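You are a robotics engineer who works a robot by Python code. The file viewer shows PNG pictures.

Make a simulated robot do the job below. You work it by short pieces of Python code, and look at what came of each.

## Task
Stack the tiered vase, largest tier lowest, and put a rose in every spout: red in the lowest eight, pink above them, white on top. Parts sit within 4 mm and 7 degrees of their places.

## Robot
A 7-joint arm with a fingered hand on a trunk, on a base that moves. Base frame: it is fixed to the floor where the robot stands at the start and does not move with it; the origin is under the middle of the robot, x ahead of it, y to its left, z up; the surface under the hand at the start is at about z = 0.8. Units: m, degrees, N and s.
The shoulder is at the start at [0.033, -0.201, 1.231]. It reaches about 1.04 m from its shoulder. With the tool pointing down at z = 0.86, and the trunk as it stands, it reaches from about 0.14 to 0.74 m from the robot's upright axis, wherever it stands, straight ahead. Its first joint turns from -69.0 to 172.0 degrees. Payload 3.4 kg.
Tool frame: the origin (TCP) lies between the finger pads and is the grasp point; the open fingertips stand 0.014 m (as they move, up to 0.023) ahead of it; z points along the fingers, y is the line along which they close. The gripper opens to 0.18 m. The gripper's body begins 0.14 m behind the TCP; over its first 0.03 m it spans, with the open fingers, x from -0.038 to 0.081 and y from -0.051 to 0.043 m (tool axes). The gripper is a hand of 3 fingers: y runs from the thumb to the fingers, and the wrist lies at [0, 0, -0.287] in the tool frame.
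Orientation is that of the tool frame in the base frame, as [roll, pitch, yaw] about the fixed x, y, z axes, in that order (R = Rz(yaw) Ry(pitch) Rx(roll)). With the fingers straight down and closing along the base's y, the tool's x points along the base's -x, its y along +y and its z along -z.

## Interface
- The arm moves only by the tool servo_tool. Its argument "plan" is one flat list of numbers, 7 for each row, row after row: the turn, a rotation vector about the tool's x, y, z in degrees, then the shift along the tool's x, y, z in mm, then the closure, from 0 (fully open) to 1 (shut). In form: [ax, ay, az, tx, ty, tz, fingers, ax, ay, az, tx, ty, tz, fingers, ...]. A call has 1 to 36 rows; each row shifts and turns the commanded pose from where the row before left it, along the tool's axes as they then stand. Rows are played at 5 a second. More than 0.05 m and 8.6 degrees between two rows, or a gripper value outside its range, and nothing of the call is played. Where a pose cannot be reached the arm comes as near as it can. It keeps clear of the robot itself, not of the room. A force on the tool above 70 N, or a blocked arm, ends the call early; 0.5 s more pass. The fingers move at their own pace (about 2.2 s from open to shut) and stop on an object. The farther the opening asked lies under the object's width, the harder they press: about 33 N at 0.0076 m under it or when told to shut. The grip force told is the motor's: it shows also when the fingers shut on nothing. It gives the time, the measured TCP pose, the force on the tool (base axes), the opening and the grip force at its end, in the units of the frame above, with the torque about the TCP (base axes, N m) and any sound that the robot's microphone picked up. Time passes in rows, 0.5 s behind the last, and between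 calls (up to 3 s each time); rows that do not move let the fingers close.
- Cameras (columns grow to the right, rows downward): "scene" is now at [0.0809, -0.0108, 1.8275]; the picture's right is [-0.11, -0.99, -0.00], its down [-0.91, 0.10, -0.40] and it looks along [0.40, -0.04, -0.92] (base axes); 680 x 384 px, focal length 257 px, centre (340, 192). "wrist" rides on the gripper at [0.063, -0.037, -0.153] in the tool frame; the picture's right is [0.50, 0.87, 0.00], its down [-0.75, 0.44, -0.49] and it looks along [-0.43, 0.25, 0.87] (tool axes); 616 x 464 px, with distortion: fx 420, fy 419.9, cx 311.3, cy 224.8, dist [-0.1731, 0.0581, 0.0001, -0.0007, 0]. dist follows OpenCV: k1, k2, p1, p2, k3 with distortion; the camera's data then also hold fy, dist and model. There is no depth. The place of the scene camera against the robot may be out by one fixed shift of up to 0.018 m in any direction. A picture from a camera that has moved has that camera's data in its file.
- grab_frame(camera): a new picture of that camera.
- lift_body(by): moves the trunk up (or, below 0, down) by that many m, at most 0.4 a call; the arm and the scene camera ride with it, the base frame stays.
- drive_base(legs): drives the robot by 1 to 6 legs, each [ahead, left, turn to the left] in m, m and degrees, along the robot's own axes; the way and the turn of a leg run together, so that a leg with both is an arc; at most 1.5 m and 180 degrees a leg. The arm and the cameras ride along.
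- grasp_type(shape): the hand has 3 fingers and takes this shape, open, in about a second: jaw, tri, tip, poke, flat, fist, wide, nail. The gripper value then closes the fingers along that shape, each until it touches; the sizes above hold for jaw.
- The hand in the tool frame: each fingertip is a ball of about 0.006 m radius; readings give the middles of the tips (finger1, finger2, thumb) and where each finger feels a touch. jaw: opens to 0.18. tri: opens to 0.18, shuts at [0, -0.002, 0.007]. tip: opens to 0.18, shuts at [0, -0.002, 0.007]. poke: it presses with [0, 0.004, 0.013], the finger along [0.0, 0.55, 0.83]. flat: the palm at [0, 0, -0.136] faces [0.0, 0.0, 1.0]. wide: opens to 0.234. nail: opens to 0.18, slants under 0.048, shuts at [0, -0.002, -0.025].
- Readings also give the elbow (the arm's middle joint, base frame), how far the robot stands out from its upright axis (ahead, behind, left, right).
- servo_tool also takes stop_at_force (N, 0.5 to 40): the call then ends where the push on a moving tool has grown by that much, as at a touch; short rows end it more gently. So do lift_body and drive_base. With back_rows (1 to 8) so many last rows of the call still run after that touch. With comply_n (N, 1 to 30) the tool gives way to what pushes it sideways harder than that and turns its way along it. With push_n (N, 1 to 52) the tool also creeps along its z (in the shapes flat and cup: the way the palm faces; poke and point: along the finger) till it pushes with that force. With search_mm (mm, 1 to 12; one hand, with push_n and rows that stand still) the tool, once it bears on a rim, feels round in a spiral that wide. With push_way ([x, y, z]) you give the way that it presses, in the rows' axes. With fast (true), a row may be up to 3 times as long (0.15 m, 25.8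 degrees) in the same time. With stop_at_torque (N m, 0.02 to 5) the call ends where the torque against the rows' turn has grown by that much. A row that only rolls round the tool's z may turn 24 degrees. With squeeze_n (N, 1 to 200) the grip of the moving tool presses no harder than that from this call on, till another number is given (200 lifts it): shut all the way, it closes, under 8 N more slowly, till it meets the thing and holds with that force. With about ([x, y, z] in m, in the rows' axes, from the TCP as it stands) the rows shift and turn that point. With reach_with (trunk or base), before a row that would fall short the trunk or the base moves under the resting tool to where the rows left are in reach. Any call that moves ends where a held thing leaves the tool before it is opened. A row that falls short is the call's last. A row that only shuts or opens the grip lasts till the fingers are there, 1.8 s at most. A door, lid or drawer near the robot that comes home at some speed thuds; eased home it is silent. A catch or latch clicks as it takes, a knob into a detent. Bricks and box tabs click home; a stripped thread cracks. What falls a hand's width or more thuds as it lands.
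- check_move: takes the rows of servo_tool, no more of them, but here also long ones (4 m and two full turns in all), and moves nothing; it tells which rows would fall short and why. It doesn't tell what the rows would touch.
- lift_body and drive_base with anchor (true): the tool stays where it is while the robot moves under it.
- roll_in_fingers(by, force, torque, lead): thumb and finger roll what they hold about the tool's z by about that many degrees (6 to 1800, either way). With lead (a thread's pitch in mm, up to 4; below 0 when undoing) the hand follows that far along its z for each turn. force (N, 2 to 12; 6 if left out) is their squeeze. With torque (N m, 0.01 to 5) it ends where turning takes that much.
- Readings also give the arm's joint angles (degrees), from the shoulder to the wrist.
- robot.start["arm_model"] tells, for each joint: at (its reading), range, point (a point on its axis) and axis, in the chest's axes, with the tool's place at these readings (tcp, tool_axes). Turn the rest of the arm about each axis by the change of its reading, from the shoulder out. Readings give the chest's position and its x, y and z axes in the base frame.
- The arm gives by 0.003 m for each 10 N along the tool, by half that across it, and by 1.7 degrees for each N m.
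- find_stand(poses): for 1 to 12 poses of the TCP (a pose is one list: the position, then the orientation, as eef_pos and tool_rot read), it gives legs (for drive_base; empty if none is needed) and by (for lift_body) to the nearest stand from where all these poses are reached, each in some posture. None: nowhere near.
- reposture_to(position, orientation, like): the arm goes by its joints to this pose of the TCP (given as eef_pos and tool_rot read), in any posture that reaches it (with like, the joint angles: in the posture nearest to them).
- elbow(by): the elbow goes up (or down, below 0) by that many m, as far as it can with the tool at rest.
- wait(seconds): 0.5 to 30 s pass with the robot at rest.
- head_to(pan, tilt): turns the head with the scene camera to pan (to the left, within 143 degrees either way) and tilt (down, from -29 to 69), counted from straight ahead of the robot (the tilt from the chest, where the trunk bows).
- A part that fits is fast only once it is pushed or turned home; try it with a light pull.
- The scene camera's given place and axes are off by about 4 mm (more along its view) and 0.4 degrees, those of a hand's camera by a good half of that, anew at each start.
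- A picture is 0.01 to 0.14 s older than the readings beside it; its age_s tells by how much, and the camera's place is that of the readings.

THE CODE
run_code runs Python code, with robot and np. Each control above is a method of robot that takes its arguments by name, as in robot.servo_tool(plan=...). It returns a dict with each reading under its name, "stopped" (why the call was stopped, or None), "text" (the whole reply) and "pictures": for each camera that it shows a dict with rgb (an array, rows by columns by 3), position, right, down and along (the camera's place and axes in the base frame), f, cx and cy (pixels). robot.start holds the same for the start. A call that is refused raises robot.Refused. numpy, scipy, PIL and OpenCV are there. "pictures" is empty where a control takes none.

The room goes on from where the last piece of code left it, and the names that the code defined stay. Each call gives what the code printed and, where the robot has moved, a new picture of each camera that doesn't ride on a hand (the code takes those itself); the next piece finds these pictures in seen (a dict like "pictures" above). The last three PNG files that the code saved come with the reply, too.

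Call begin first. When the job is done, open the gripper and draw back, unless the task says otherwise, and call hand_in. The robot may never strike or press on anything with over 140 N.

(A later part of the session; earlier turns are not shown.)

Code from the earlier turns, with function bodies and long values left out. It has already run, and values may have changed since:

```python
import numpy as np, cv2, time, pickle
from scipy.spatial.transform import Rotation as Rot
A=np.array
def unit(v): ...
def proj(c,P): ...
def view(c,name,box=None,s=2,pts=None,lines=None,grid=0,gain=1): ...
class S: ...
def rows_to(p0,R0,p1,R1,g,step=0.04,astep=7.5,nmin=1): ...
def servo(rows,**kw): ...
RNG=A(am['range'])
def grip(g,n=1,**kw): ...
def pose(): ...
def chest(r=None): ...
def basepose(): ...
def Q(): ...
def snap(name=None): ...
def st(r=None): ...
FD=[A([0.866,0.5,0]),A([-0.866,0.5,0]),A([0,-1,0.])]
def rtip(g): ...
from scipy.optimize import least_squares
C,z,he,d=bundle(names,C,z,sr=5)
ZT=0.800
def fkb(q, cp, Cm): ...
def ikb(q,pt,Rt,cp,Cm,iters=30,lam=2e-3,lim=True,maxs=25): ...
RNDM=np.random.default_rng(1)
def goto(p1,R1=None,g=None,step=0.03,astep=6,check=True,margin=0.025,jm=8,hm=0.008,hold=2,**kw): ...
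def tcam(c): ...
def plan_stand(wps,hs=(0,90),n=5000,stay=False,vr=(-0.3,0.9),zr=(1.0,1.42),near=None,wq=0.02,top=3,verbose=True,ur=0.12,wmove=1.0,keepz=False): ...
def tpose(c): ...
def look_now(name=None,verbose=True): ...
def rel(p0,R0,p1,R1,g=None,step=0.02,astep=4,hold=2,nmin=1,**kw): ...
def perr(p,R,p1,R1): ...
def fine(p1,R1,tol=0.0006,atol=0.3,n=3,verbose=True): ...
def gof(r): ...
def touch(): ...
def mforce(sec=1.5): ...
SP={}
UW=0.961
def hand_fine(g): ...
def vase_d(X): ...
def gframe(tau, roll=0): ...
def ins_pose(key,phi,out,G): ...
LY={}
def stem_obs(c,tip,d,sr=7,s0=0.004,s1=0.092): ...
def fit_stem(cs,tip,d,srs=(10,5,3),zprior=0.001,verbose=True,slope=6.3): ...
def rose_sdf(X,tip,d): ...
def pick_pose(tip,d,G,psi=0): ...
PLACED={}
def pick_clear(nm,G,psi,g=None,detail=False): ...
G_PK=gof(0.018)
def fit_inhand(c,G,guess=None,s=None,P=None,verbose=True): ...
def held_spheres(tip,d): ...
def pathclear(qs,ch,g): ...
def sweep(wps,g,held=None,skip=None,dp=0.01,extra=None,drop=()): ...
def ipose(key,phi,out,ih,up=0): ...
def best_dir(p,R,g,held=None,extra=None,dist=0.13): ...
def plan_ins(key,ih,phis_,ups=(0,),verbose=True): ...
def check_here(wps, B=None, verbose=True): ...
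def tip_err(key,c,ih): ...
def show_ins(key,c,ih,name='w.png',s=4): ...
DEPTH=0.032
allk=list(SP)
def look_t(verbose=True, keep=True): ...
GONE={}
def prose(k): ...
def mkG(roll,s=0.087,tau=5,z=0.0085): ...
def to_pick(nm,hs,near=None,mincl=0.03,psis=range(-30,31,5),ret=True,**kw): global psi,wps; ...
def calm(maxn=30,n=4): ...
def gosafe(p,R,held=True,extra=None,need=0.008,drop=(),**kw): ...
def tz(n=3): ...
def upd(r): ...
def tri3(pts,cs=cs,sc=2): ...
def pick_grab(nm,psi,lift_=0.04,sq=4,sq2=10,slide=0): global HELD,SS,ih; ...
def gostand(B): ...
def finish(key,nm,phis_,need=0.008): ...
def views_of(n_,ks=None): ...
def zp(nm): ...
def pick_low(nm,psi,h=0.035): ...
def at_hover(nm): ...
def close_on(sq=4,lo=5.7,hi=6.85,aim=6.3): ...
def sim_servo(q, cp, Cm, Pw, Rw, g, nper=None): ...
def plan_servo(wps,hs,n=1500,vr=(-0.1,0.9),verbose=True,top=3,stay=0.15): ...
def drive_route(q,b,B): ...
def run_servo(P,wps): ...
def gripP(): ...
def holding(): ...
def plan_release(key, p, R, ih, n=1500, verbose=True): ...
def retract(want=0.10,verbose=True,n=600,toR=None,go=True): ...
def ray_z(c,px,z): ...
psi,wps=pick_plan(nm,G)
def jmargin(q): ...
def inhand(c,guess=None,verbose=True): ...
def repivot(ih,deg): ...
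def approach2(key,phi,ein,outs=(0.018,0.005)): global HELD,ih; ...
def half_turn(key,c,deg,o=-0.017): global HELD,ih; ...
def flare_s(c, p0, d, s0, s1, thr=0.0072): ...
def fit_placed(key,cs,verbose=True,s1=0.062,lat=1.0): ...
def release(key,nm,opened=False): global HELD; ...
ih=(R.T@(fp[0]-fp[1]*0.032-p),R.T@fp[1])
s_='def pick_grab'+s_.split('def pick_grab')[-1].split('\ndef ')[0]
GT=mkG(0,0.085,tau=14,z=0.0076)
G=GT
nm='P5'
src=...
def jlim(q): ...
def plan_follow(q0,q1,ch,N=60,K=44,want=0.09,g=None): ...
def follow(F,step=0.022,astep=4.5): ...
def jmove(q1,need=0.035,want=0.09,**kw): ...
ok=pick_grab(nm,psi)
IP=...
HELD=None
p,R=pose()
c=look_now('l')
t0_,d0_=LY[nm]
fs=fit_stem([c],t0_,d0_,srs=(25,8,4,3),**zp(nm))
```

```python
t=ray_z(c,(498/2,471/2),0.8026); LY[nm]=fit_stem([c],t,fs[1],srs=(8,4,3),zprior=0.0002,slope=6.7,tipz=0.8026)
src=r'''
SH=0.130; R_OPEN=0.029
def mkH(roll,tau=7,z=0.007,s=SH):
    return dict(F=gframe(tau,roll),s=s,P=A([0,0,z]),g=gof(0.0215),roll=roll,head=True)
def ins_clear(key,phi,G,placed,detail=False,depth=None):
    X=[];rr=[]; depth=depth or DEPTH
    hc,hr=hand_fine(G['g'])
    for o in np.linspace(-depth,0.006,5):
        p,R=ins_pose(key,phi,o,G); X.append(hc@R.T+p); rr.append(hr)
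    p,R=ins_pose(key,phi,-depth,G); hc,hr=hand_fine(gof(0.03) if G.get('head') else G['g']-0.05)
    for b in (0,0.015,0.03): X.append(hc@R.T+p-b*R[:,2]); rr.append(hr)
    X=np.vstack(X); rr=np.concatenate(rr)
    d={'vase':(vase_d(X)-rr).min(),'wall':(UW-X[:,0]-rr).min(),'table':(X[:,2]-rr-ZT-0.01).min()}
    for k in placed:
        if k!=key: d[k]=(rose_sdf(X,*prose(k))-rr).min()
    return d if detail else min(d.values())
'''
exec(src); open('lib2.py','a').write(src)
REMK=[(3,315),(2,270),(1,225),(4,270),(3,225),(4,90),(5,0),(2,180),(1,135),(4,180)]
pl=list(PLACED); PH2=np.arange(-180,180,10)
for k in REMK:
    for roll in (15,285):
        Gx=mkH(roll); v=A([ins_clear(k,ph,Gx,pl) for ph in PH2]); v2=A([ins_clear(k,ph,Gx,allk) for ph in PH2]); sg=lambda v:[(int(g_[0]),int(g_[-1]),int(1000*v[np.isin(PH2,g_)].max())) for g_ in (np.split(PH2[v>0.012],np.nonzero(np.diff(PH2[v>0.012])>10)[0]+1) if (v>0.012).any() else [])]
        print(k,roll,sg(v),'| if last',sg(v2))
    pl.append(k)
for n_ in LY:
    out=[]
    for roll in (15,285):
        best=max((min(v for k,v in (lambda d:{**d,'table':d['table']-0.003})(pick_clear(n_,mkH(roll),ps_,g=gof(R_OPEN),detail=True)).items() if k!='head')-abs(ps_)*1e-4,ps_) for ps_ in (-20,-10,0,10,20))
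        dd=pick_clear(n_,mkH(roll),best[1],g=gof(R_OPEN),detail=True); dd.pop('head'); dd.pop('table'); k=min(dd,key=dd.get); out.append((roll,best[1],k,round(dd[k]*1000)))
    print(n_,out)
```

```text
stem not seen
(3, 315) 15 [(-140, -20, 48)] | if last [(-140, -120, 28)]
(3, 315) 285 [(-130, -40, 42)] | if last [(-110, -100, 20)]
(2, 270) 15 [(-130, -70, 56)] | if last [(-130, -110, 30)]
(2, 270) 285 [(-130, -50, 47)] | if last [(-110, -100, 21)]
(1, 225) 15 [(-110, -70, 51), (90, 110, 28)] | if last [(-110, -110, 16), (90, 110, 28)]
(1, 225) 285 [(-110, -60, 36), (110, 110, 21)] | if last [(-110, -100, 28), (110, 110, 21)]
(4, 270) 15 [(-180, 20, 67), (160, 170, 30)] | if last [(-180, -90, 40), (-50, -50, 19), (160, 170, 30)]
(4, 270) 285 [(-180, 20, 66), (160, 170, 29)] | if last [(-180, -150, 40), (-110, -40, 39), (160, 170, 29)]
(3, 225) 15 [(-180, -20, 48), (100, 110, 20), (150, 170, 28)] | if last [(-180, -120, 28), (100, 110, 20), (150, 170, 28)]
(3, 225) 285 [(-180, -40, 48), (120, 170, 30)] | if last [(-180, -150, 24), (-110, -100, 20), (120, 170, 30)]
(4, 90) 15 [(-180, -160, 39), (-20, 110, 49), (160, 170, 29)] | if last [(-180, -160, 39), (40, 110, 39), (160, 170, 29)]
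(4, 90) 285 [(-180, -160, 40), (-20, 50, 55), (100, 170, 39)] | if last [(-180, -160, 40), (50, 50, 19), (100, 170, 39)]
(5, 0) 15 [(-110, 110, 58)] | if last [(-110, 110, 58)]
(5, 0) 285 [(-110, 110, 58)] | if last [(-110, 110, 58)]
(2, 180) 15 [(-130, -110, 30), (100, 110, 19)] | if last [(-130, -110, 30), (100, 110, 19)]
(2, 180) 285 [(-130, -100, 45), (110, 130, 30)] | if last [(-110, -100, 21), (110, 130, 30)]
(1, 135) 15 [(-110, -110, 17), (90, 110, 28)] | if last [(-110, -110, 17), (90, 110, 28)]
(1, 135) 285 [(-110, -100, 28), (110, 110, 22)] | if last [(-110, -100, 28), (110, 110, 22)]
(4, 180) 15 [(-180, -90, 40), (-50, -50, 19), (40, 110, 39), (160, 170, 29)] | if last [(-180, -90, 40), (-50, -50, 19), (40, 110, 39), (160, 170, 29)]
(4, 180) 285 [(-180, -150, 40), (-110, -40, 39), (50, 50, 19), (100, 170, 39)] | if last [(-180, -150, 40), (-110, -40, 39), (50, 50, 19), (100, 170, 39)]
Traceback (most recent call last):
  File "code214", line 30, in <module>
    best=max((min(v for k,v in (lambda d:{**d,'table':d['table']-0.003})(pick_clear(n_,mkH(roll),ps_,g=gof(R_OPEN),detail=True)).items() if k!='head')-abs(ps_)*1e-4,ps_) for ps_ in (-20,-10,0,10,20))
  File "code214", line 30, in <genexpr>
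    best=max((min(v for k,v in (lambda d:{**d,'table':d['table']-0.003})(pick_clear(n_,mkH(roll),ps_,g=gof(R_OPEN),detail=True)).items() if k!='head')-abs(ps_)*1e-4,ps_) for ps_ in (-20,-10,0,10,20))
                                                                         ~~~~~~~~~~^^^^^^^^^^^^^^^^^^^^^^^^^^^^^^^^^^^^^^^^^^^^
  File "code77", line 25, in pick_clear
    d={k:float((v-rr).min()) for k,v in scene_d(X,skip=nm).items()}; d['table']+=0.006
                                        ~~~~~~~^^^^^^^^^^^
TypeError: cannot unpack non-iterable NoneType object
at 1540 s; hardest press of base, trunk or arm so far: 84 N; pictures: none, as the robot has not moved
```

```python
k_=ray_z(c,(611/2,236/2),0.8148); print(t,k_,np.linalg.norm(k_-t))
LY[nm]=fit_stem([c],t,unit(k_-t),srs=(8,4,3),zprior=0.0002,slope=6.7,tipz=0.8026)
def hclear(n_,G,ps_,r=None):
    d=pick_clear(n_,G,ps_,g=gof(r or R_OPEN),detail=True); d.pop('head'); d['table']-=0.003; k=min(d,key=d.get); return d[k],k
for n_ in LY:
    out=[]
    for roll in (15,285):
        (v,k),ps_=max(((hclear(n_,mkH(roll),ps_),ps_) for ps_ in (-20,-10,0,10,20)),key=lambda o:min(o[0][0],0.012)-abs(o[1])*1e-4); out.append((roll,ps_,k,round(v*1000)))
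    print(n_,out)
```

```text
[-1669432.0827  3926208.8314        0.8026] [-2051917.4042  3773225.1903        0.8148] 411945.4037103793
stem not seen
Traceback (most recent call last):
  File "code215", line 8, in <module>
    (v,k),ps_=max(((hclear(n_,mkH(roll),ps_),ps_) for ps_ in (-20,-10,0,10,20)),key=lambda o:min(o[0][0],0.012)-abs(o[1])*1e-4); out.append((roll,ps_,k,round(v*1000)))
              ~~~^^^^^^^^^^^^^^^^^^^^^^^^^^^^^^^^^^^^^^^^^^^^^^^^^^^^^^^^^^^^^^^^^^^^^^^^^^^^^^^^^^^^^^^^^^^^^^^^^^^^^^^^^^^^^^
  File "code215", line 8, in <genexpr>
    (v,k),ps_=max(((hclear(n_,mkH(roll),ps_),ps_) for ps_ in (-20,-10,0,10,20)),key=lambda o:min(o[0][0],0.012)-abs(o[1])*1e-4); out.append((roll,ps_,k,round(v*1000)))
                    ~~~~~~^^^^^^^^^^^^^^^^^^
  File "code215", line 4, in hclear
    d=pick_clear(n_,G,ps_,g=gof(r or R_OPEN),detail=True); d.pop('head'); d['table']-=0.003; k=min(d,key=d.get); return d[k],k
  File "code77", line 25, in pick_clear
    d={k:float((v-rr).min()) for k,v in scene_d(X,skip=nm).items()}; d['table']+=0.006
                                        ~~~~~~~^^^^^^^^^^^
TypeError: cannot unpack non-iterable NoneType object
at 1540 s; hardest press of base, trunk or arm so far: 84 N; pictures: none, as the robot has not moved
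```

```python
src=r'''
def ray_z(c,px,z):
    x0=c['position']+c['along']*(z-c['position'][2])/c['along'][2]
    s=least_squares(lambda x:proj(c,A([x[0],x[1],z]))[0]-A(px),x0[:2],x_scale=0.01); return A([*s.x,z])
def hclear(n_,G,ps_,r=None):
    d=pick_clear(n_,G,ps_,g=gof(r or R_OPEN),detail=True); d.pop('head'); d['table']-=0.003; k=min(d,key=d.get); return d[k],k
'''
exec(src); open('lib2.py','a').write(src)
t=ray_z(c,(498/2,471/2),0.8026); k_=ray_z(c,(611/2,236/2),0.8148); print(t,k_,np.linalg.norm(k_-t))
LY[nm]=fit_stem([c],t,unit(k_-t),srs=(8,4,3),zprior=0.0002,slope=6.7,tipz=0.8026)
for n_ in LY:
    out=[]
    for roll in (15,285):
        (v,k),ps_=max(((hclear(n_,mkH(roll),ps_),ps_) for ps_ in (-20,-10,0,10,20)),key=lambda o:min(o[0][0],0.012)-abs(o[1])*1e-4); out.append((roll,ps_,k,round(v*1000)))
    print(n_,out)
```

```text
[ 0.883  -0.4355  0.8026] [ 0.8768 -0.3295  0.8148] 0.10688589886453626
stem n [31] tips [True] tip [ 882.  -435.1  802.6] az 92.3 slope 6.7 res 0.10 dia 4.8
R5 [(15, 0, 'table', 13), (285, 0, 'table', 13)]
R6 [(15, 10, 'R5', 5), (285, 10, 'R5', 5)]
R7 [(15, -10, 'rack', -5), (285, 0, 'P4', 2)]
R8 [(15, -20, 'table', 6), (285, -20, 'W', 1)]
P4 [(15, 20, 'R7', 7), (285, 10, 'R7', 4)]
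P6 [(15, 0, 'table', 14), (285, 0, 'table', 14)]
P7 [(15, -20, 'table', 4), (285, -20, 'table', 6)]
P8 [(15, -20, 'right', -14), (285, -20, 'right', -22)]
W [(15, 0, 'table', 16), (285, -10, 'table', 12)]
P5 [(15, 0, 'table', 14), (285, 0, 'back', 11)]
at 1540 s; hardest press of base, trunk or arm so far: 84 N; pictures: none, as the robot has not moved
```

```python
src=r'''
G_HOLD=gof(0.0215); G_PK=gof(R_OPEN); G_REL=gof(0.030)
def holding(): return S.r['gripper_width']>0.015 and S.r['gripper_force']>0.8
def gripP(): return S.Pc
def inhand(c,guess=None,verbose=True):
    return fit_inhand(c,G,guess,SS,P=S.Pc,verbose=verbose)
def plan_ins(key,ih,phis_,ups=(0,),verbose=True):
    held=held_spheres(*ih); mo,d=SP[key]; own=prose(key); res=[]
    for phi in phis_:
        w=[ipose(key,phi,o,ih) for o in (0.02,0.0,-DEPTH)]
        c1,k1=sweep(w,G_HOLD); c0,k0=sweep(w[:2],G_HOLD,(held[0][4:],held[1][4:])); p,R=w[-1]
        c2,k2=sweep([(p,R),(p-R[:,2]*0.03,R)],G_REL)
        c,k=min((c0,str(k0)),(c1,str(k1)),(c2,str(k2))); res.append((c,k,phi,w))
    if verbose: print([(r[2],round(r[0]*1000),r[1]) for r in res])
    sc=[min(r[0],0.025)+0.3*np.mean([min(x[0],0.025) for x in res if abs(x[2]-r[2])<=10]) for r in res]
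    c,k,phi,w=res[int(np.argmax(sc))]
    p0,R0=w[0]; e0=best_dir(p0,R0,G_HOLD,held); p1,R1=w[-1]; pb=p1-R1[:,2]*0.03; e1=best_dir(pb,R1,G_REL,None,own)
    if verbose: print('phi',phi,'clear',round(c*1000,1),k,'in',e0,'out',e1)
    return dict(key=key,phi=phi,up=0,c=c,ein=e0[0],eout=e1[0],wps=[(p0+e0[0]*0.11,R0)]+w+[(pb,R1),(pb+e1[0]*0.10,R1)])
def ihG(G): d=G['F'][:,0]; return G['P']-G['s']*d,d
def pick_plan(nm,G,psis=range(-20,21,5),verbose=True):
    (c,k),psi=max(((hclear(nm,G,x),x) for x in psis),key=lambda o:min(o[0][0],0.012)-abs(o[1])*1.5e-4)
    p,R=pick_pose(*LY[nm],G,psi); wps=[(p-R[:,2]*0.11,R),(p,R)]
    if verbose: print(nm,'roll',G['roll'],'psi',psi,'clear',round(c*1000,1),k,'hover sweep',sweep([wps[0],(p-R[:,2]*0.04,R)],G_PK,skip=nm))
    return psi,wps
def pick_grab(nm,psi,lift_=0.04,sq=3.5,slide=0):
    global ih,HELD,SS
    p,R=pick_pose(*LY[nm],G,psi)
    c=look_now(verbose=False); p0,R0=tpose(c); assert np.linalg.norm(p0-p)<0.06; rel(p0,R0,p-R[:,2]*0.028,R,step=0.005)
    c=fine(p-R[:,2]*0.028,R,tol=0.0012,atol=0.6,n=1,verbose=False); p0,R0=tpose(c)
    r=rel(p0,R0,p,R,step=0.004,stop_at_force=2.5)
    if r['stopped']: st(); return False
    for i in range(3):
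        c=look_now(verbose=False); p0,R0=tpose(c); e,a=perr(p0,R0,p,R); print('at head',e,a)
        if (np.linalg.norm(e)<1.6 and abs(e@R[:,2])<0.8) or i==2: break
        rel(p0,R0,p,R,step=0.002,stop_at_force=2.5)
    if np.linalg.norm(e)>3: return False
    for i in range(3):
        grip(gof(0.026),1,squeeze_n=sq); grip(1.0,4,squeeze_n=sq); z,n=tz(4); print(' grasp z %.2f contacts %.1f'%(z,n),'w',S.r['gripper_width'],'gf',S.r['gripper_force'],touch(),(A(S.r['fingertips'])*1000).round(1).tolist())
        if not n: return False
        if 5.9<=z<=7.3 or i==2: break
        grip(gof(0.026),2); p1,R1=pose(); rel(p1,R1,p1+R1[:,2]*np.clip((z-6.7)*3,-3,3)*1e-3,R1,step=0.001,stop_at_force=2.5)
    c=look_now(verbose=False); S.pk0=c; p0,R0=tpose(c); fs=fit_stem([c],*LY[nm],srs=(8,4,3),**zp(nm))
    if fs is None or not S.ntip: print('no stem fit in the grasp'); fs=LY[nm]
    ih=(R0.T@(fs[0]-p0),R0.T@fs[1]); SS=float((G['P']-ih[0])@ih[1]); S.Pc=ih[0]+ih[1]*SS; print('s %.4f'%SS,'centre',(S.Pc*1000).round(1))
    p0,R0=pose()
    if np.any(slide):
        p1=p0+A([0,0,0.003]); servo(rows_to(p0,R0,p1,R0,1.0,0.002,4)+rows_to(p1,R0,p1+slide,R0,1.0,0.005,4),stop_at_force=3); p0,R0=pose()
    r=rel(p0,R0,p0+A([0,0,lift_]),R0,step=0.005,stop_at_force=3)
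    c=look_now(verbose=False); S.pk=c; i2=inhand(c,ih); print('w',S.r['gripper_width'],touch())
    if i2 is None or not holding(): return False
    ih=i2; HELD=held_spheres(*ih); GONE[nm]=LY.pop(nm); return True
def show_pick(nm,c,psi):
    p,R=pick_pose(*LY[nm],G,psi); t,d=LY[nm]; th=np.linspace(0,6.3,20)
    L=[A([t,t+d*SH])]+[p+R@(e*rtip(G_PK)+A([0,0,0.007]))+0.0065*np.c_[np.cos(th),np.sin(th),0*th] for e in FD]
    view(c,'w.png',s=1.5,lines=L,gain=1.3)
def release(key,nm):
    global HELD
    p,R=pose(); cl=sweep([(p,R),(p-R[:,2]*0.03,R)],G_REL); print('back',cl)
    if cl[0]<0.005: return None
    HELD=None; r=servo([[0,0,0,0,0,0,gof(0.025)]]*2+[[0,0,0,0,0,0,G_REL]]*2+[[0,0,0,0,0,-5,G_REL]]*6+[[0,0,0,0,0,0,G_REL]]*2,stop_at_force=2.5); PLACED[key]=nm
    if r['stopped']: return None
    S.c1=look_t(False); fit_placed(key,[S.c1])
    p,R=pose(); e=best_dir(p,R,S.g); print('leave',e)
    if e[1]<0.006: return None
    r=goto(p+e[0]*0.10,R,step=0.012,hm=-0.02,margin=0.012,jm=4)
    calm(n=3); c=look_t(); C['after%d_%d'%key]=c; fit_placed(key,[S.c1,c]); return c
def insert(key,c,stages=(-0.012,-0.0285)):
    phi=IP['phi']; dax=SP[key][1]
    for o in stages:
        r=rel(*tpose(c),*ipose(key,phi,o,ih),step=0.002,stop_at_force=2.0); f=mforce(0.8)
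        c=look_t(False); e=tip_err(key,c,ih)
        print('out %.1f'%(e[0]*1000),(e[1]*1000).round(1),'F ax %.2f lat %.2f'%(f@dax,np.linalg.norm(f-dax*(f@dax))),S.r['gripper_width'])
        if r['stopped'] and e[0]>-0.027: S.c=c; return False
    for i in range(5):
        if f@dax>0.6 or e[0]<-0.034: break
        p,R=tpose(c); rel(p,R,p-dax*0.0011-e[1]*0.5,R,step=0.0006,stop_at_force=2.0); f=mforce(0.8)
        c=look_t(False); e=tip_err(key,c,ih); print('out %.1f'%(e[0]*1000),(e[1]*1000).round(1),'F ax %.2f lat %.2f'%(f@dax,np.linalg.norm(f-dax*(f@dax))))
    S.c=c; S.out=e[0]; return f@dax>0.5 and e[0]<-0.027
def approach(key,phis_,outs=(0.018,0.005),need=0.008):
    global ih,HELD,IP
    HELD=held_spheres(*ih); IP=plan_ins(key,ih,phis_); phi=IP['phi']
    if IP['c']<need: print('tight'); return None
    w=IP['wps']; jm,cl=check_here(w)
    if jm<8 or cl<0.015: print('poor posture'); return None
    if gosafe(*w[0],need=0.012) is None: return None
    p1,R1=w[1]
    if gosafe(p1+IP['ein']*0.03,R1,need=0.008) is None: return None
    calm(n=3); c=look_t(); i2=inhand(c,ih)
    if i2 is None or not S.tipseen or np.linalg.norm(i2[0]-ih[0])>0.008: print('check the rose'); view(c,'w.png',s=1.5,gain=1.3); return None
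    ih=i2; HELD=held_spheres(*ih)
    for o in outs:
        r=rel(*tpose(c),*ipose(key,phi,o,ih),step=0.005,stop_at_force=2.5)
        if r['stopped']: return None
        c=look_t(); i2=inhand(c,ih)
        if i2 is not None and S.tipseen and np.linalg.norm(i2[0]-ih[0])<0.005: ih=i2; HELD=held_spheres(*ih)
        else: print('kept the earlier in-hand pose')
        e=tip_err(key,c,ih); print('out %.1f'%(e[0]*1000),(e[1]*1000).round(1),'ang %.1f'%e[2],'w',S.r['gripper_width'],S.r['gripper_force'])
    show_ins(key,c,ih,s=3); return c
def at_pre():
    global ih,HELD
    b=basepose(); upd(robot.head_to(pan=float(np.clip(np.degrees(np.arctan2(-0.1-b[1],0.7-b[0]))-b[2],-140,140)),tilt=60))
    c=look_t(); i2=inhand(c,ih); print(S.r['gripper_width'],S.r['gripper_force'],touch()); view(c,'w.png',s=1.5,gain=1.3)
    if i2 is None or not S.tipseen: print('check the rose'); return None
    ih=i2; HELD=held_spheres(*ih); return c
'''
s_=open('lib2.py').read(); s_='def fit_inhand'+s_.split('def fit_inhand')[-1].split('\ndef ')[0].split('\nLAMP')[0]
s_=s_[:s_.index('return tip,d')+len('return tip,d')]+'\n'
src+=s_.replace('s1=0.066','s1=0.086').replace('(0,0.035,0.012,0.008)','(0,0.025,0.012,0.008)')
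exec(src); open('lib2.py','a').write(src)
key=(3,315)
for roll in (15,285):
    G=mkH(roll); psi,wps=pick_plan(nm,G); check_here(wps); plan_stand(wps,hs=(45,),keepz=True,near=Q(),top=1,wq=0.03,vr=(-0.15,0.9))
    for ph in (-100,-80,-60,-40):
        I2=plan_ins(key,ihG(G),(ph,),verbose=False); print('  ',ph,round(I2['c'],3),end=' '); P=plan_stand(I2['wps'],hs=(30,45,60),keepz=True,near=Q(),top=1,wq=0.03,vr=(-0.15,0.9),n=3000)
        if P is None: print()
```

```text
P5 roll 15 psi 0 clear 14.1 table hover sweep (0.01930071691555063, 'back')
from here: jm -99 cl 0.019 jump 11 [ 57.  66. -68.  25.  93. -74. -17.]
B [ 0.017 -0.039 45.     1.303] q0 [ 68.  78. -74.  57.  89. -83.   7.] q1 [ 59.  70. -76.  45.  93. -71.   1.] jm 32 cl 0.019 jump 4 sc -14.0
   -100 0.045 B [ 0.012  0.057 44.5    1.303] q0 [  28.  114.  -80.   73. -122.  -72.  -15.] q1 [  22.  107.  -90.   79. -112.  -79.  -33.] jm 33 cl 0.065 jump 4 sc 46.1
   -80 0.045 B [-0.065  0.202 45.     1.303] q0 [  10.  114.  -80.   54. -114.  -70.    0.] q1 [   8.  109.  -90.   59. -103.  -76.  -14.] jm 33 cl 0.115 jump 7 sc 44.0
   -60 0.045 B [ 0.025  0.435 30.     1.303] q0 [111. 110. -89.  64. 123. -58.  60.] q1 [ 111.  120. -100.   73.  131.  -51.   52.] jm 27 cl 0.127 jump 4 sc 41.1
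   -40 0.024 B [-0.094  0.419 30.     1.303] q0 [ 83.  95. -73.  62.  98. -45.  91.] q1 [ 75. 105. -86.  80. 101. -26.  99.] jm 32 cl 0.102 jump 6 sc 47.7
P5 roll 285 psi -5 clear 12.6 table hover sweep (0.021764163816115074, 'back')
from here: jm 40 cl 0.044 jump 8 [ 53.  77. -75.  45.  98. -64.  84.]
B [ 0.012  0.057 44.5    1.303] q0 [ 63.  86. -73.  59.  93. -75.  90.] q1 [ 55.  74. -77.  41.  99. -64.  82.] jm 39 cl 0.045 jump 6 sc 47.4
   -100 0.032 B [ 0.012  0.057 44.5    1.303] q0 [  26.  114.  -80.   73. -121.  -72.   75.] q1 [  21.  107.  -89.   79. -111.  -79.   57.] jm 33 cl 0.065 jump 5 sc 45.7
   -80 0.021 B [-0.083  0.149 30.     1.303] q0 [ 41.  95. -67.  72.  25.  37. -89.] q1 [  17.  100.  -63.   85.   58.   42. -120.] jm 35 cl 0.119 jump 8 sc 42.9
   -60 0.018 B [ 0.025  0.47  30.     1.303] q0 [ 26. 108. -87.  49.  44.  61. -87.] q1 [  31.  109. -102.   64.   57.   60. -105.] jm 38 cl 0.127 jump 6 sc 41.1
   -40 0.021 B [-0.093  0.17  30.     1.303] q0 [  59.   95.  -60.   99.   58.  -43. -122.] q1 [ 48. 102. -69. 108.  35. -29. -93.] jm 35 cl 0.102 jump 5 sc 44.7
at 1540 s; hardest press of base, trunk or arm so far: 84 N; pictures: none, as the robot has not moved
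```

```python
G=mkH(285); psi,wps=pick_plan(nm,G)
p,R=pose(); r=gosafe(p+A([0,0,0.06]),R,need=0.01); grip(G_PK,1)
r=r and gosafe(*wps[0],need=0.012)
if r: calm(n=3); c=at_hover(nm); st()
```

```text
P5 roll 285 psi -5 clear 12.6 table hover sweep (0.021764163816115074, 'back')
loc n 150 d [-1.4  0.1  1.2] [ 0.01 -0.12  0.  ] res px 0.07
stem n [44] tips [True] tip [ 882.1 -435.3  802.6] az 92.3 slope 6.7 res 0.13 dia 4.5
P5 shift 0.3 mm, 0.1 deg
loc n 113 d [-1.9 -0.3 -0.7] [ 0.03  0.01 -0.08] res px 0.09
stem n [44] tips [True] tip [ 882.  -435.8  802.6] az 92.2 slope 6.7 res 0.07 dia 4.6
P5 shift 0.6 mm, 0.1 deg
{'head': 5.6}
t 1551.6 p [ 0.8717 -0.3072  0.8595] rpy [178.8  -4.7  16.6] F [ 0.6 -0.4  0.1] w 0.0446 gf 0.1 J [53.7, 82.2, -73.8, 54.1, 96.8, -65.7, 88.5] elb [ 0.492 -0.292  1.26 ] base [ 0.012  0.057 44.5  ]
at 1552 s; hardest press of base, trunk or arm so far: 84 N; pictures: scene, w.png
```

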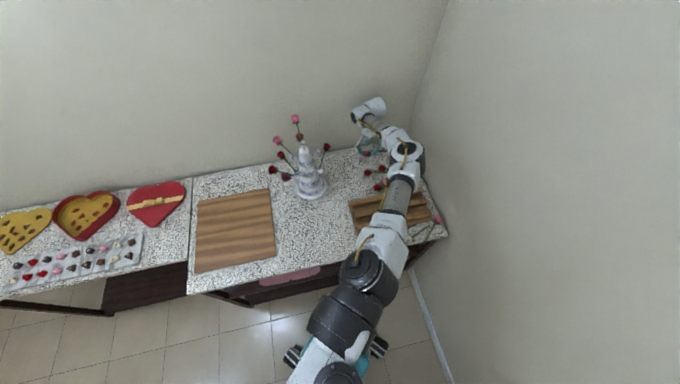

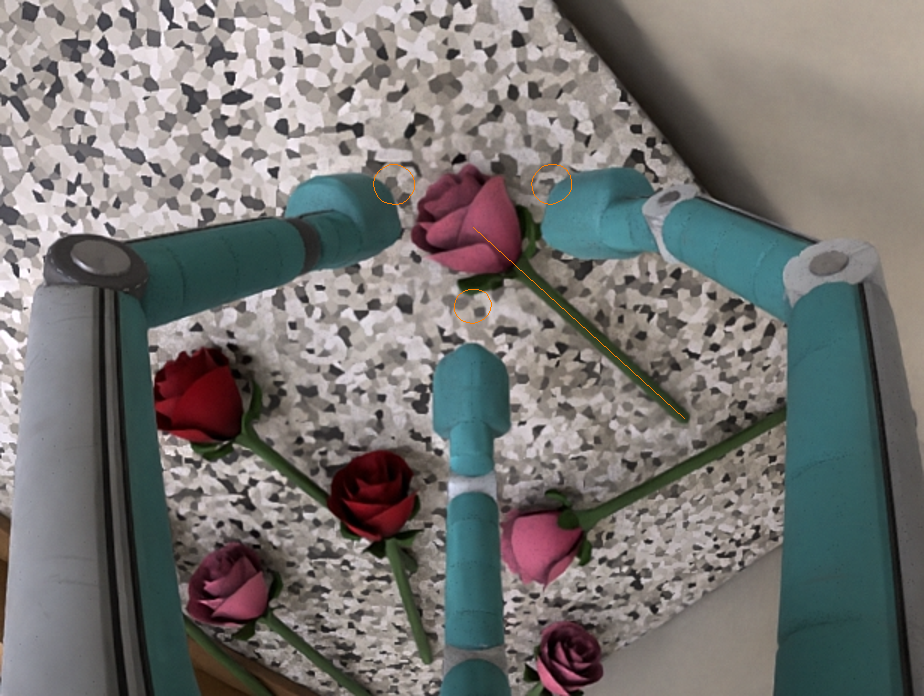

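```python
G=mkH(285,s=0.1315); ok=pick_grab(nm,psi,lift_=0.02); print(ok); st()
if ok:
    for i in range(2):
        upd(robot.wait(seconds=5)); c=snap(); ih=inhand(c,ih); print(touch(),S.r['gripper_width'],S.r['gripper_force'])
view(S.pk,'w.png',s=1.5,gain=1.3)
```

```text
at head [ 1.3 -0.   0.3] [-0.29 -0.03  0.41]
 grasp z 7.59 contacts 3.0 w 0.0299 gf 2.6 {'touch': [[0.0153, 0.0086, 0.0075], [-0.016, 0.009, 0.0078], [-0.001, -0.0171, 0.0078]]} [[19.6, 11.1, 7.8], [-19.8, 12.0, 7.9], [-0.3, -20.9, 7.7]]
 grasp z 6.72 contacts 3.0 w 0.0313 gf 3.4 {'touch': [[0.0147, 0.0088, 0.0064], [-0.0163, 0.0085, 0.0058], [-0.0009, -0.0175, 0.0083]]} [[19.2, 10.4, 6.4], [-19.1, 10.5, 6.8], [-0.4, -21.7, 7.2]]
stem n [44] tips [True] tip [ 882.9 -441.8  802.6] az 92.5 slope 6.7 res 0.12 dia 4.8
s 0.1373 centre [-0.1  0.4  4. ]
inhand n 39 tip True [-36.2 131.6  21.6] yaw 0.3 dtau 0.4 dx [ 0.  -0.2 -0.1] tip px [477.5 327.6]
w 0.0308 {'touch': [[0.0152, 0.0096, 0.0056], [-0.0163, 0.0095, 0.0061], [-0.0011, -0.0172, 0.0083]]}
True
t 1565.5 p [ 0.8768 -0.3046  0.8415] rpy [178.2  -4.7  17.1] F [ 0.  -0.5 -0.2] w 0.0308 gf 3.4 J [52.5, 79.2, -72.9, 50.0, 96.3, -64.9, 86.7] elb [ 0.496 -0.277  1.249] base [ 0.012  0.057 44.5  ] 
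inhand n 39 tip True [-36.1 131.7  21.6] yaw 0.3 dtau 0.4 dx [ 0.  -0.2 -0.1] tip px [477.7 327.5]
{'touch': [[0.0155, 0.0105, 0.005], [-0.0158, 0.0083, 0.006], [-0.0009, -0.0175, 0.008]]} 0.0308 3.2
inhand n 39 tip True [-36.1 131.7  21.6] yaw 0.3 dtau 0.4 dx [ 0.  -0.2 -0.1] tip px [477.7 327.5]
{'touch': [[0.0155, 0.0101, 0.0064], [-0.0165, 0.0086, 0.0058], [-0.0017, -0.0171, 0.0073]]} 0.0308 2.7
at 1576 s; hardest press of base, trunk or arm so far: 84 N; pictures: scene, w.png
```

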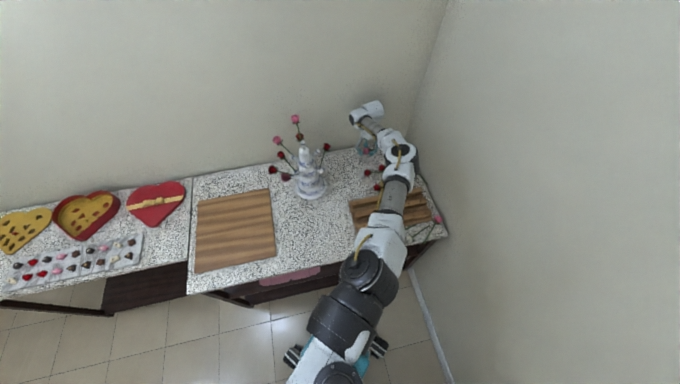

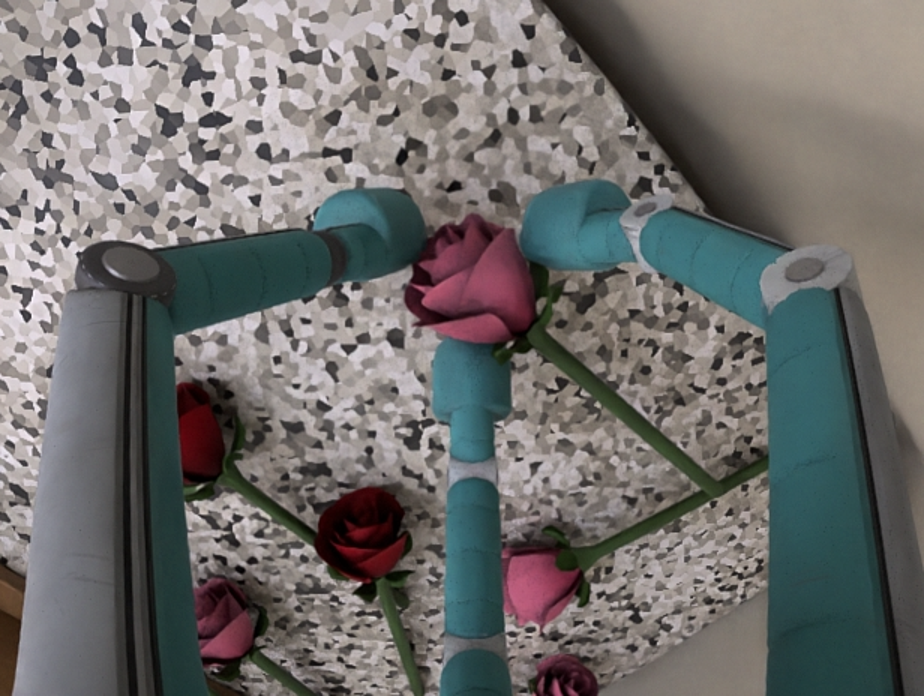

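```python
print('flare',flare_s(tcam(c),*ih,0.085,0.125),'on the table before',flare_s(C['l'],*GONE[nm],0.085,0.125)); o=stem_obs(tcam(c),*ih,3); print(np.median(o[:12,5]),np.median(o[-15:,5]))
HELD=held_spheres(*ih); p,R=pose(); r=gosafe(p+A([-0.05,0,0.13]),R,need=-0.01)
for ph in (-100,-90):
    IP=plan_ins(key,ih,(ph,)); P=plan_servo(IP['wps'],(45,),vr=(-0.1,0.4),stay=0.4)
    plan_stand(IP['wps'],hs=(45,),keepz=True,near=Q(),top=2,wq=0.03,vr=(-0.15,0.9),n=3000)
```

```text
flare 0.11050000000000003 on the table before 0.10650000000000003
0.004688839460039777 0.004949107505175302
[(-100, 37, 'vase')]
phi -100 clear 36.9 vase in (array([-0.4082, -0.4082,  0.8165]), 0.025298825025558472, 'vase', 0.07566449654102325) out (array([-0.8944, -0.4472,  0.    ]), 0.01563511633837635, 'own', 0.08488216856429032)
B [ 0.012  0.057 44.5    1.301] q0 [  29.  114.  -73.   73. -127.  -66.   81.] q1 [  24.  108.  -90.   79. -114.  -78.   59.] jm 33 cl 0.074 jump 4 sc 47.0
B [ 0.012  0.057 44.5    1.301] q0 [  25.  115.  -72.   72. -124.  -68.   80.] q1 [  20.  108.  -88.   78. -112.  -79.   58.] jm 32 cl 0.074 jump 5 sc 47.0
[(-90, 32, 'vase')]
phi -90 clear 31.7 vase in (array([-0.5774, -0.5774,  0.5774]), 0.023466608047485352, 'vase', 0.0738379268410017) out (array([-0.7071, -0.7071,  0.    ]), 0.01953101191902167, 'own', 0.07725617656793743)
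B [ 0.017  0.192 45.     1.301] q0 [  32.  117.  -93.   61. -123.  -77.   85.] q1 [  33.  110. -109.   62. -113.  -85.   72.] jm 30 cl 0.078 jump 4 sc 42.3
B [ 0.017  0.192 45.     1.301] q0 [  37.  117.  -93.   61. -127.  -75.   87.] q1 [  39.  111. -111.   62. -117.  -82.   73.] jm 30 cl 0.079 jump 4 sc 42.1
at 1578 s; hardest press of base, trunk or arm so far: 84 N; pictures: scene
```

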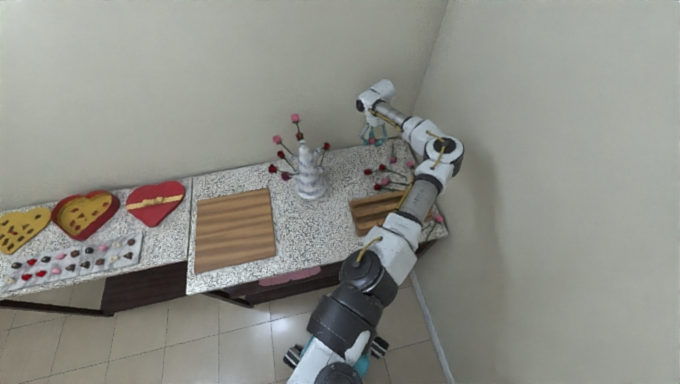

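```python
import inspect
src=open('lib2.py').read()
import re
def getsrc(name):
    # last definition in lib2/lib
    s=open('lib.py').read()+'\n'+src
    ms=[m for m in re.finditer(r'^def %s\('%name,s,re.M)]
    if not ms: 
        try: return inspect.getsource(globals()[name])
        except Exception as e: return '## no src '+name
    i=ms[-1].start()
    m=re.search(r'^\S',s[i+4:].split('\n',1)[1],re.M)
    j=i+4+len(s[i+4:].split('\n',1)[0])+1+(m.start() if m else len(s))
    return s[i:j]
for n in ['pick_grab','inhand','fit_inhand','stem_obs','tip_obs','flare_s','mkH','ihG','to_ins','at_pre','finish','approach','insert','release']:
    print(getsrc(n))
```

```text
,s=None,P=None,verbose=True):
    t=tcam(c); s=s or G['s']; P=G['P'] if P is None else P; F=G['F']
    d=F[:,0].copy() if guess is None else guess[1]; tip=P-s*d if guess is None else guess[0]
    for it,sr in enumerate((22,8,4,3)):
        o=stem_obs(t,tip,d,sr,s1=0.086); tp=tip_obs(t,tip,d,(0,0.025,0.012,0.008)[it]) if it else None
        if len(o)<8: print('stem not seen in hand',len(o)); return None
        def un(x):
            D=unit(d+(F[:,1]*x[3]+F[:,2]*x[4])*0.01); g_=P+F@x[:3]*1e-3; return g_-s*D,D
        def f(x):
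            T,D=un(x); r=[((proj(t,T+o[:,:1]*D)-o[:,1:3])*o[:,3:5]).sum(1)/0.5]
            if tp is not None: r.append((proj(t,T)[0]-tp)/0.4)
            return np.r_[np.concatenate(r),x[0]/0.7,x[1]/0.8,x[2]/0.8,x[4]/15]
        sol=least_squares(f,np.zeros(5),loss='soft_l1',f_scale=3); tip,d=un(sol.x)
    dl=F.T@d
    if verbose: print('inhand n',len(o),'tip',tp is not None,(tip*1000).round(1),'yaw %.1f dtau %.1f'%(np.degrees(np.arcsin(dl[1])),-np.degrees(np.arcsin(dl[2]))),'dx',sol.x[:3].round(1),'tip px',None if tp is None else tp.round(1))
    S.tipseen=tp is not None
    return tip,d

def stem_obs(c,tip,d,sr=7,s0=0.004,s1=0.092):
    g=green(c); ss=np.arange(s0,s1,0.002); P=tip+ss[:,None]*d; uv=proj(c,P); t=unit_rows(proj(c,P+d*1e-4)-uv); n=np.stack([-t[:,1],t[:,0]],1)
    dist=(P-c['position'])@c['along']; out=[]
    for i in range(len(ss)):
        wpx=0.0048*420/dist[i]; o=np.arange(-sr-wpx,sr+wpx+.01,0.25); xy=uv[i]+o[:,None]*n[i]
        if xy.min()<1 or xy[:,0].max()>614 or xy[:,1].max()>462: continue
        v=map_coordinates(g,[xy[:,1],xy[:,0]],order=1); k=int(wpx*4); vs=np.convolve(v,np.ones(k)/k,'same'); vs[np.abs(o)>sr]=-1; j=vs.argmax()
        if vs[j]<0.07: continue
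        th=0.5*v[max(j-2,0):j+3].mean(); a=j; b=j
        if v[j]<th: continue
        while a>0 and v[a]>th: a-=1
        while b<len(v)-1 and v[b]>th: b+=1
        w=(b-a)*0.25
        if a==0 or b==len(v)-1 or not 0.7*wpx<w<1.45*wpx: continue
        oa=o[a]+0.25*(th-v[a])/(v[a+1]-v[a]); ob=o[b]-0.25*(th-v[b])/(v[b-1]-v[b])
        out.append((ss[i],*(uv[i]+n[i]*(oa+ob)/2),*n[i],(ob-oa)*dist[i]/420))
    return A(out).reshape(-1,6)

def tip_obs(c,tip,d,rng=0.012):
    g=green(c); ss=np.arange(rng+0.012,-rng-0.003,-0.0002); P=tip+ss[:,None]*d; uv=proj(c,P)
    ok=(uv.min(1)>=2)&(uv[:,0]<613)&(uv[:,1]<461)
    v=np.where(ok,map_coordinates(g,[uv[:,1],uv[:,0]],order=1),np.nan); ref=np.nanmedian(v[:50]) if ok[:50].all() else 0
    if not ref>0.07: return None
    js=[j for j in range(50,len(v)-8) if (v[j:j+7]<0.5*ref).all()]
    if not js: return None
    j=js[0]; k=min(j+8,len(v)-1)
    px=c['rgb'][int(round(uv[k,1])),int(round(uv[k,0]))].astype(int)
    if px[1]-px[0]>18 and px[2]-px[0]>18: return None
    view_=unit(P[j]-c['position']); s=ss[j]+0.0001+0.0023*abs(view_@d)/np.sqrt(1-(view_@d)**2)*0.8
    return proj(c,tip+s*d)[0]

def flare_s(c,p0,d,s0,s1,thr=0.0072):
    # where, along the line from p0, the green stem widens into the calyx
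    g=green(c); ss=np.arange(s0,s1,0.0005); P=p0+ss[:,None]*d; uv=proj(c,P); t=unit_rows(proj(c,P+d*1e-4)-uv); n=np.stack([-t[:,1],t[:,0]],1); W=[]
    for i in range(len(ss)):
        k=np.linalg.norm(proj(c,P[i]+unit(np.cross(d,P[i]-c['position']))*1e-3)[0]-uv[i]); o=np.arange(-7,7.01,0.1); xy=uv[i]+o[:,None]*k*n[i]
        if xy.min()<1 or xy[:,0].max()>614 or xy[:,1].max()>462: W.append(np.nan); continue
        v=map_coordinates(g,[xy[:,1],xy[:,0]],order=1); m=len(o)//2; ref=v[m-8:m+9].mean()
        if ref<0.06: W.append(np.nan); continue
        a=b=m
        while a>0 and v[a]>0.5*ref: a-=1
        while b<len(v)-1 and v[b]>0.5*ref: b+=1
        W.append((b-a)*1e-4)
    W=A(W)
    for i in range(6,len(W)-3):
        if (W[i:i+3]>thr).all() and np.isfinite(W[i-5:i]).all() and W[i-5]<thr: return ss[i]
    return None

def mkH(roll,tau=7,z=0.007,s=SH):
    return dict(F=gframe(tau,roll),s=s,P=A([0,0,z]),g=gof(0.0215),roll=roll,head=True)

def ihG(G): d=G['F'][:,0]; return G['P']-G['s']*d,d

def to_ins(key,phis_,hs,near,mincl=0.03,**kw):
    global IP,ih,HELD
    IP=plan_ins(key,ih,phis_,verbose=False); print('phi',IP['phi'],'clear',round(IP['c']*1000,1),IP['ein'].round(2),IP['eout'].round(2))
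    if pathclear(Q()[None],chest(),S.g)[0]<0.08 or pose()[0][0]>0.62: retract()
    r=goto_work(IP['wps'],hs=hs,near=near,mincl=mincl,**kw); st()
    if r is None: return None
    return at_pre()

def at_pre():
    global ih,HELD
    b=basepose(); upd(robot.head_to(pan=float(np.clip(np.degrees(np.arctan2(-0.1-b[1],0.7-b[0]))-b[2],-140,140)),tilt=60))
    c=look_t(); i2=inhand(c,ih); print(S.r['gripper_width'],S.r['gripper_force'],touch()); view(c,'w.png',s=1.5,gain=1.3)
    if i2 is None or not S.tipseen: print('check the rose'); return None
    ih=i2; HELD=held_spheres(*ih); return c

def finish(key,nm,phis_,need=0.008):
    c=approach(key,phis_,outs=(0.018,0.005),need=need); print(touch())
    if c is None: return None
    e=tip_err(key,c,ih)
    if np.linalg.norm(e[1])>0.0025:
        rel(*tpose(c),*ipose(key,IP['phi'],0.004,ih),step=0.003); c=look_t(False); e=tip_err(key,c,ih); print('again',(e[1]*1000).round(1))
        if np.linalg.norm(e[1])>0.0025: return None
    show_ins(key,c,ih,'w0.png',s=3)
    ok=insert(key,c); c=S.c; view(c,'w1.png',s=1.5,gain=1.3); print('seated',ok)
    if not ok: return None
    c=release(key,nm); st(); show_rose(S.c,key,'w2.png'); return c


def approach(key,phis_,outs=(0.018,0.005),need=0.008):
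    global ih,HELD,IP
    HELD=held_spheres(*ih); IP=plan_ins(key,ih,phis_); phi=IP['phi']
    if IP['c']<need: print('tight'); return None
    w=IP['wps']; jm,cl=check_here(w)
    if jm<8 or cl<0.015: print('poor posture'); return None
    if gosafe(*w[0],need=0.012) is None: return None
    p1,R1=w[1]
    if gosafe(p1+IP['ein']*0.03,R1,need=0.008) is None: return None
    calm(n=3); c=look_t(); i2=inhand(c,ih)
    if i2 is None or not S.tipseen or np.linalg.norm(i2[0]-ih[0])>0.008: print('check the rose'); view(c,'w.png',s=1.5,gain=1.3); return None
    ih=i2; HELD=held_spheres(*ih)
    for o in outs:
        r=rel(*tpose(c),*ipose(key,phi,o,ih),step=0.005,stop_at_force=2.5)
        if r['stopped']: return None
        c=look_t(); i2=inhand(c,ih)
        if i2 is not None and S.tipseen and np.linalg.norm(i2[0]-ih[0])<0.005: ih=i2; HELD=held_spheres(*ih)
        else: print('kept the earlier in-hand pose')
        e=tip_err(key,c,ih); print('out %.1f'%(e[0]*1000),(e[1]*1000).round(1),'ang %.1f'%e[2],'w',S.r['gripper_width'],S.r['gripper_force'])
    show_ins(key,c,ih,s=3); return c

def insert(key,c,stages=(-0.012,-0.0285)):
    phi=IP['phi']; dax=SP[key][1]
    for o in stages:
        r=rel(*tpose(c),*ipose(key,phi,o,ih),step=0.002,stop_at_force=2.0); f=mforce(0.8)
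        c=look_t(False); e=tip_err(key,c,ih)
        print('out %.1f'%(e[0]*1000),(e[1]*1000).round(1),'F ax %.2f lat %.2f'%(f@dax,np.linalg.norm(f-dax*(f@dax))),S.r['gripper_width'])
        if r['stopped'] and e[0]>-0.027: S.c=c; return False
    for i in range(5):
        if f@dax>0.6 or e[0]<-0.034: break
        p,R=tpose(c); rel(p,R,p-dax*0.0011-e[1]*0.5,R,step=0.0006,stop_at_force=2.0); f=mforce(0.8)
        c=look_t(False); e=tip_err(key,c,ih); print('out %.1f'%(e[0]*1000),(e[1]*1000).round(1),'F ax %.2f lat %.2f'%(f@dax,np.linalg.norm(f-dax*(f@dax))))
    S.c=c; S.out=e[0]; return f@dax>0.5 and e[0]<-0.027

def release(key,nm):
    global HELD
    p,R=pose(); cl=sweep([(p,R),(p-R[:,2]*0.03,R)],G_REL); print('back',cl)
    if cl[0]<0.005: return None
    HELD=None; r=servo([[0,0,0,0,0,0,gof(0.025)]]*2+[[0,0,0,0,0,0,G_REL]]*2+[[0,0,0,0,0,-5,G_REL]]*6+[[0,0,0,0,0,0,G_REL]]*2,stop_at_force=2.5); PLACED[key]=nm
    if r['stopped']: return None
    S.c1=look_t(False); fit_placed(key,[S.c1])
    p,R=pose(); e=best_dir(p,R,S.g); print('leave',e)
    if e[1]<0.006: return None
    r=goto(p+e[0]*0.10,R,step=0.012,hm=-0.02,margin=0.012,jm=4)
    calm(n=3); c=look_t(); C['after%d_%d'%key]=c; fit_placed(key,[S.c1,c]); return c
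at 1578 s; hardest press of base, trunk or arm so far: 84 N; pictures: none, as the robot has not moved
```

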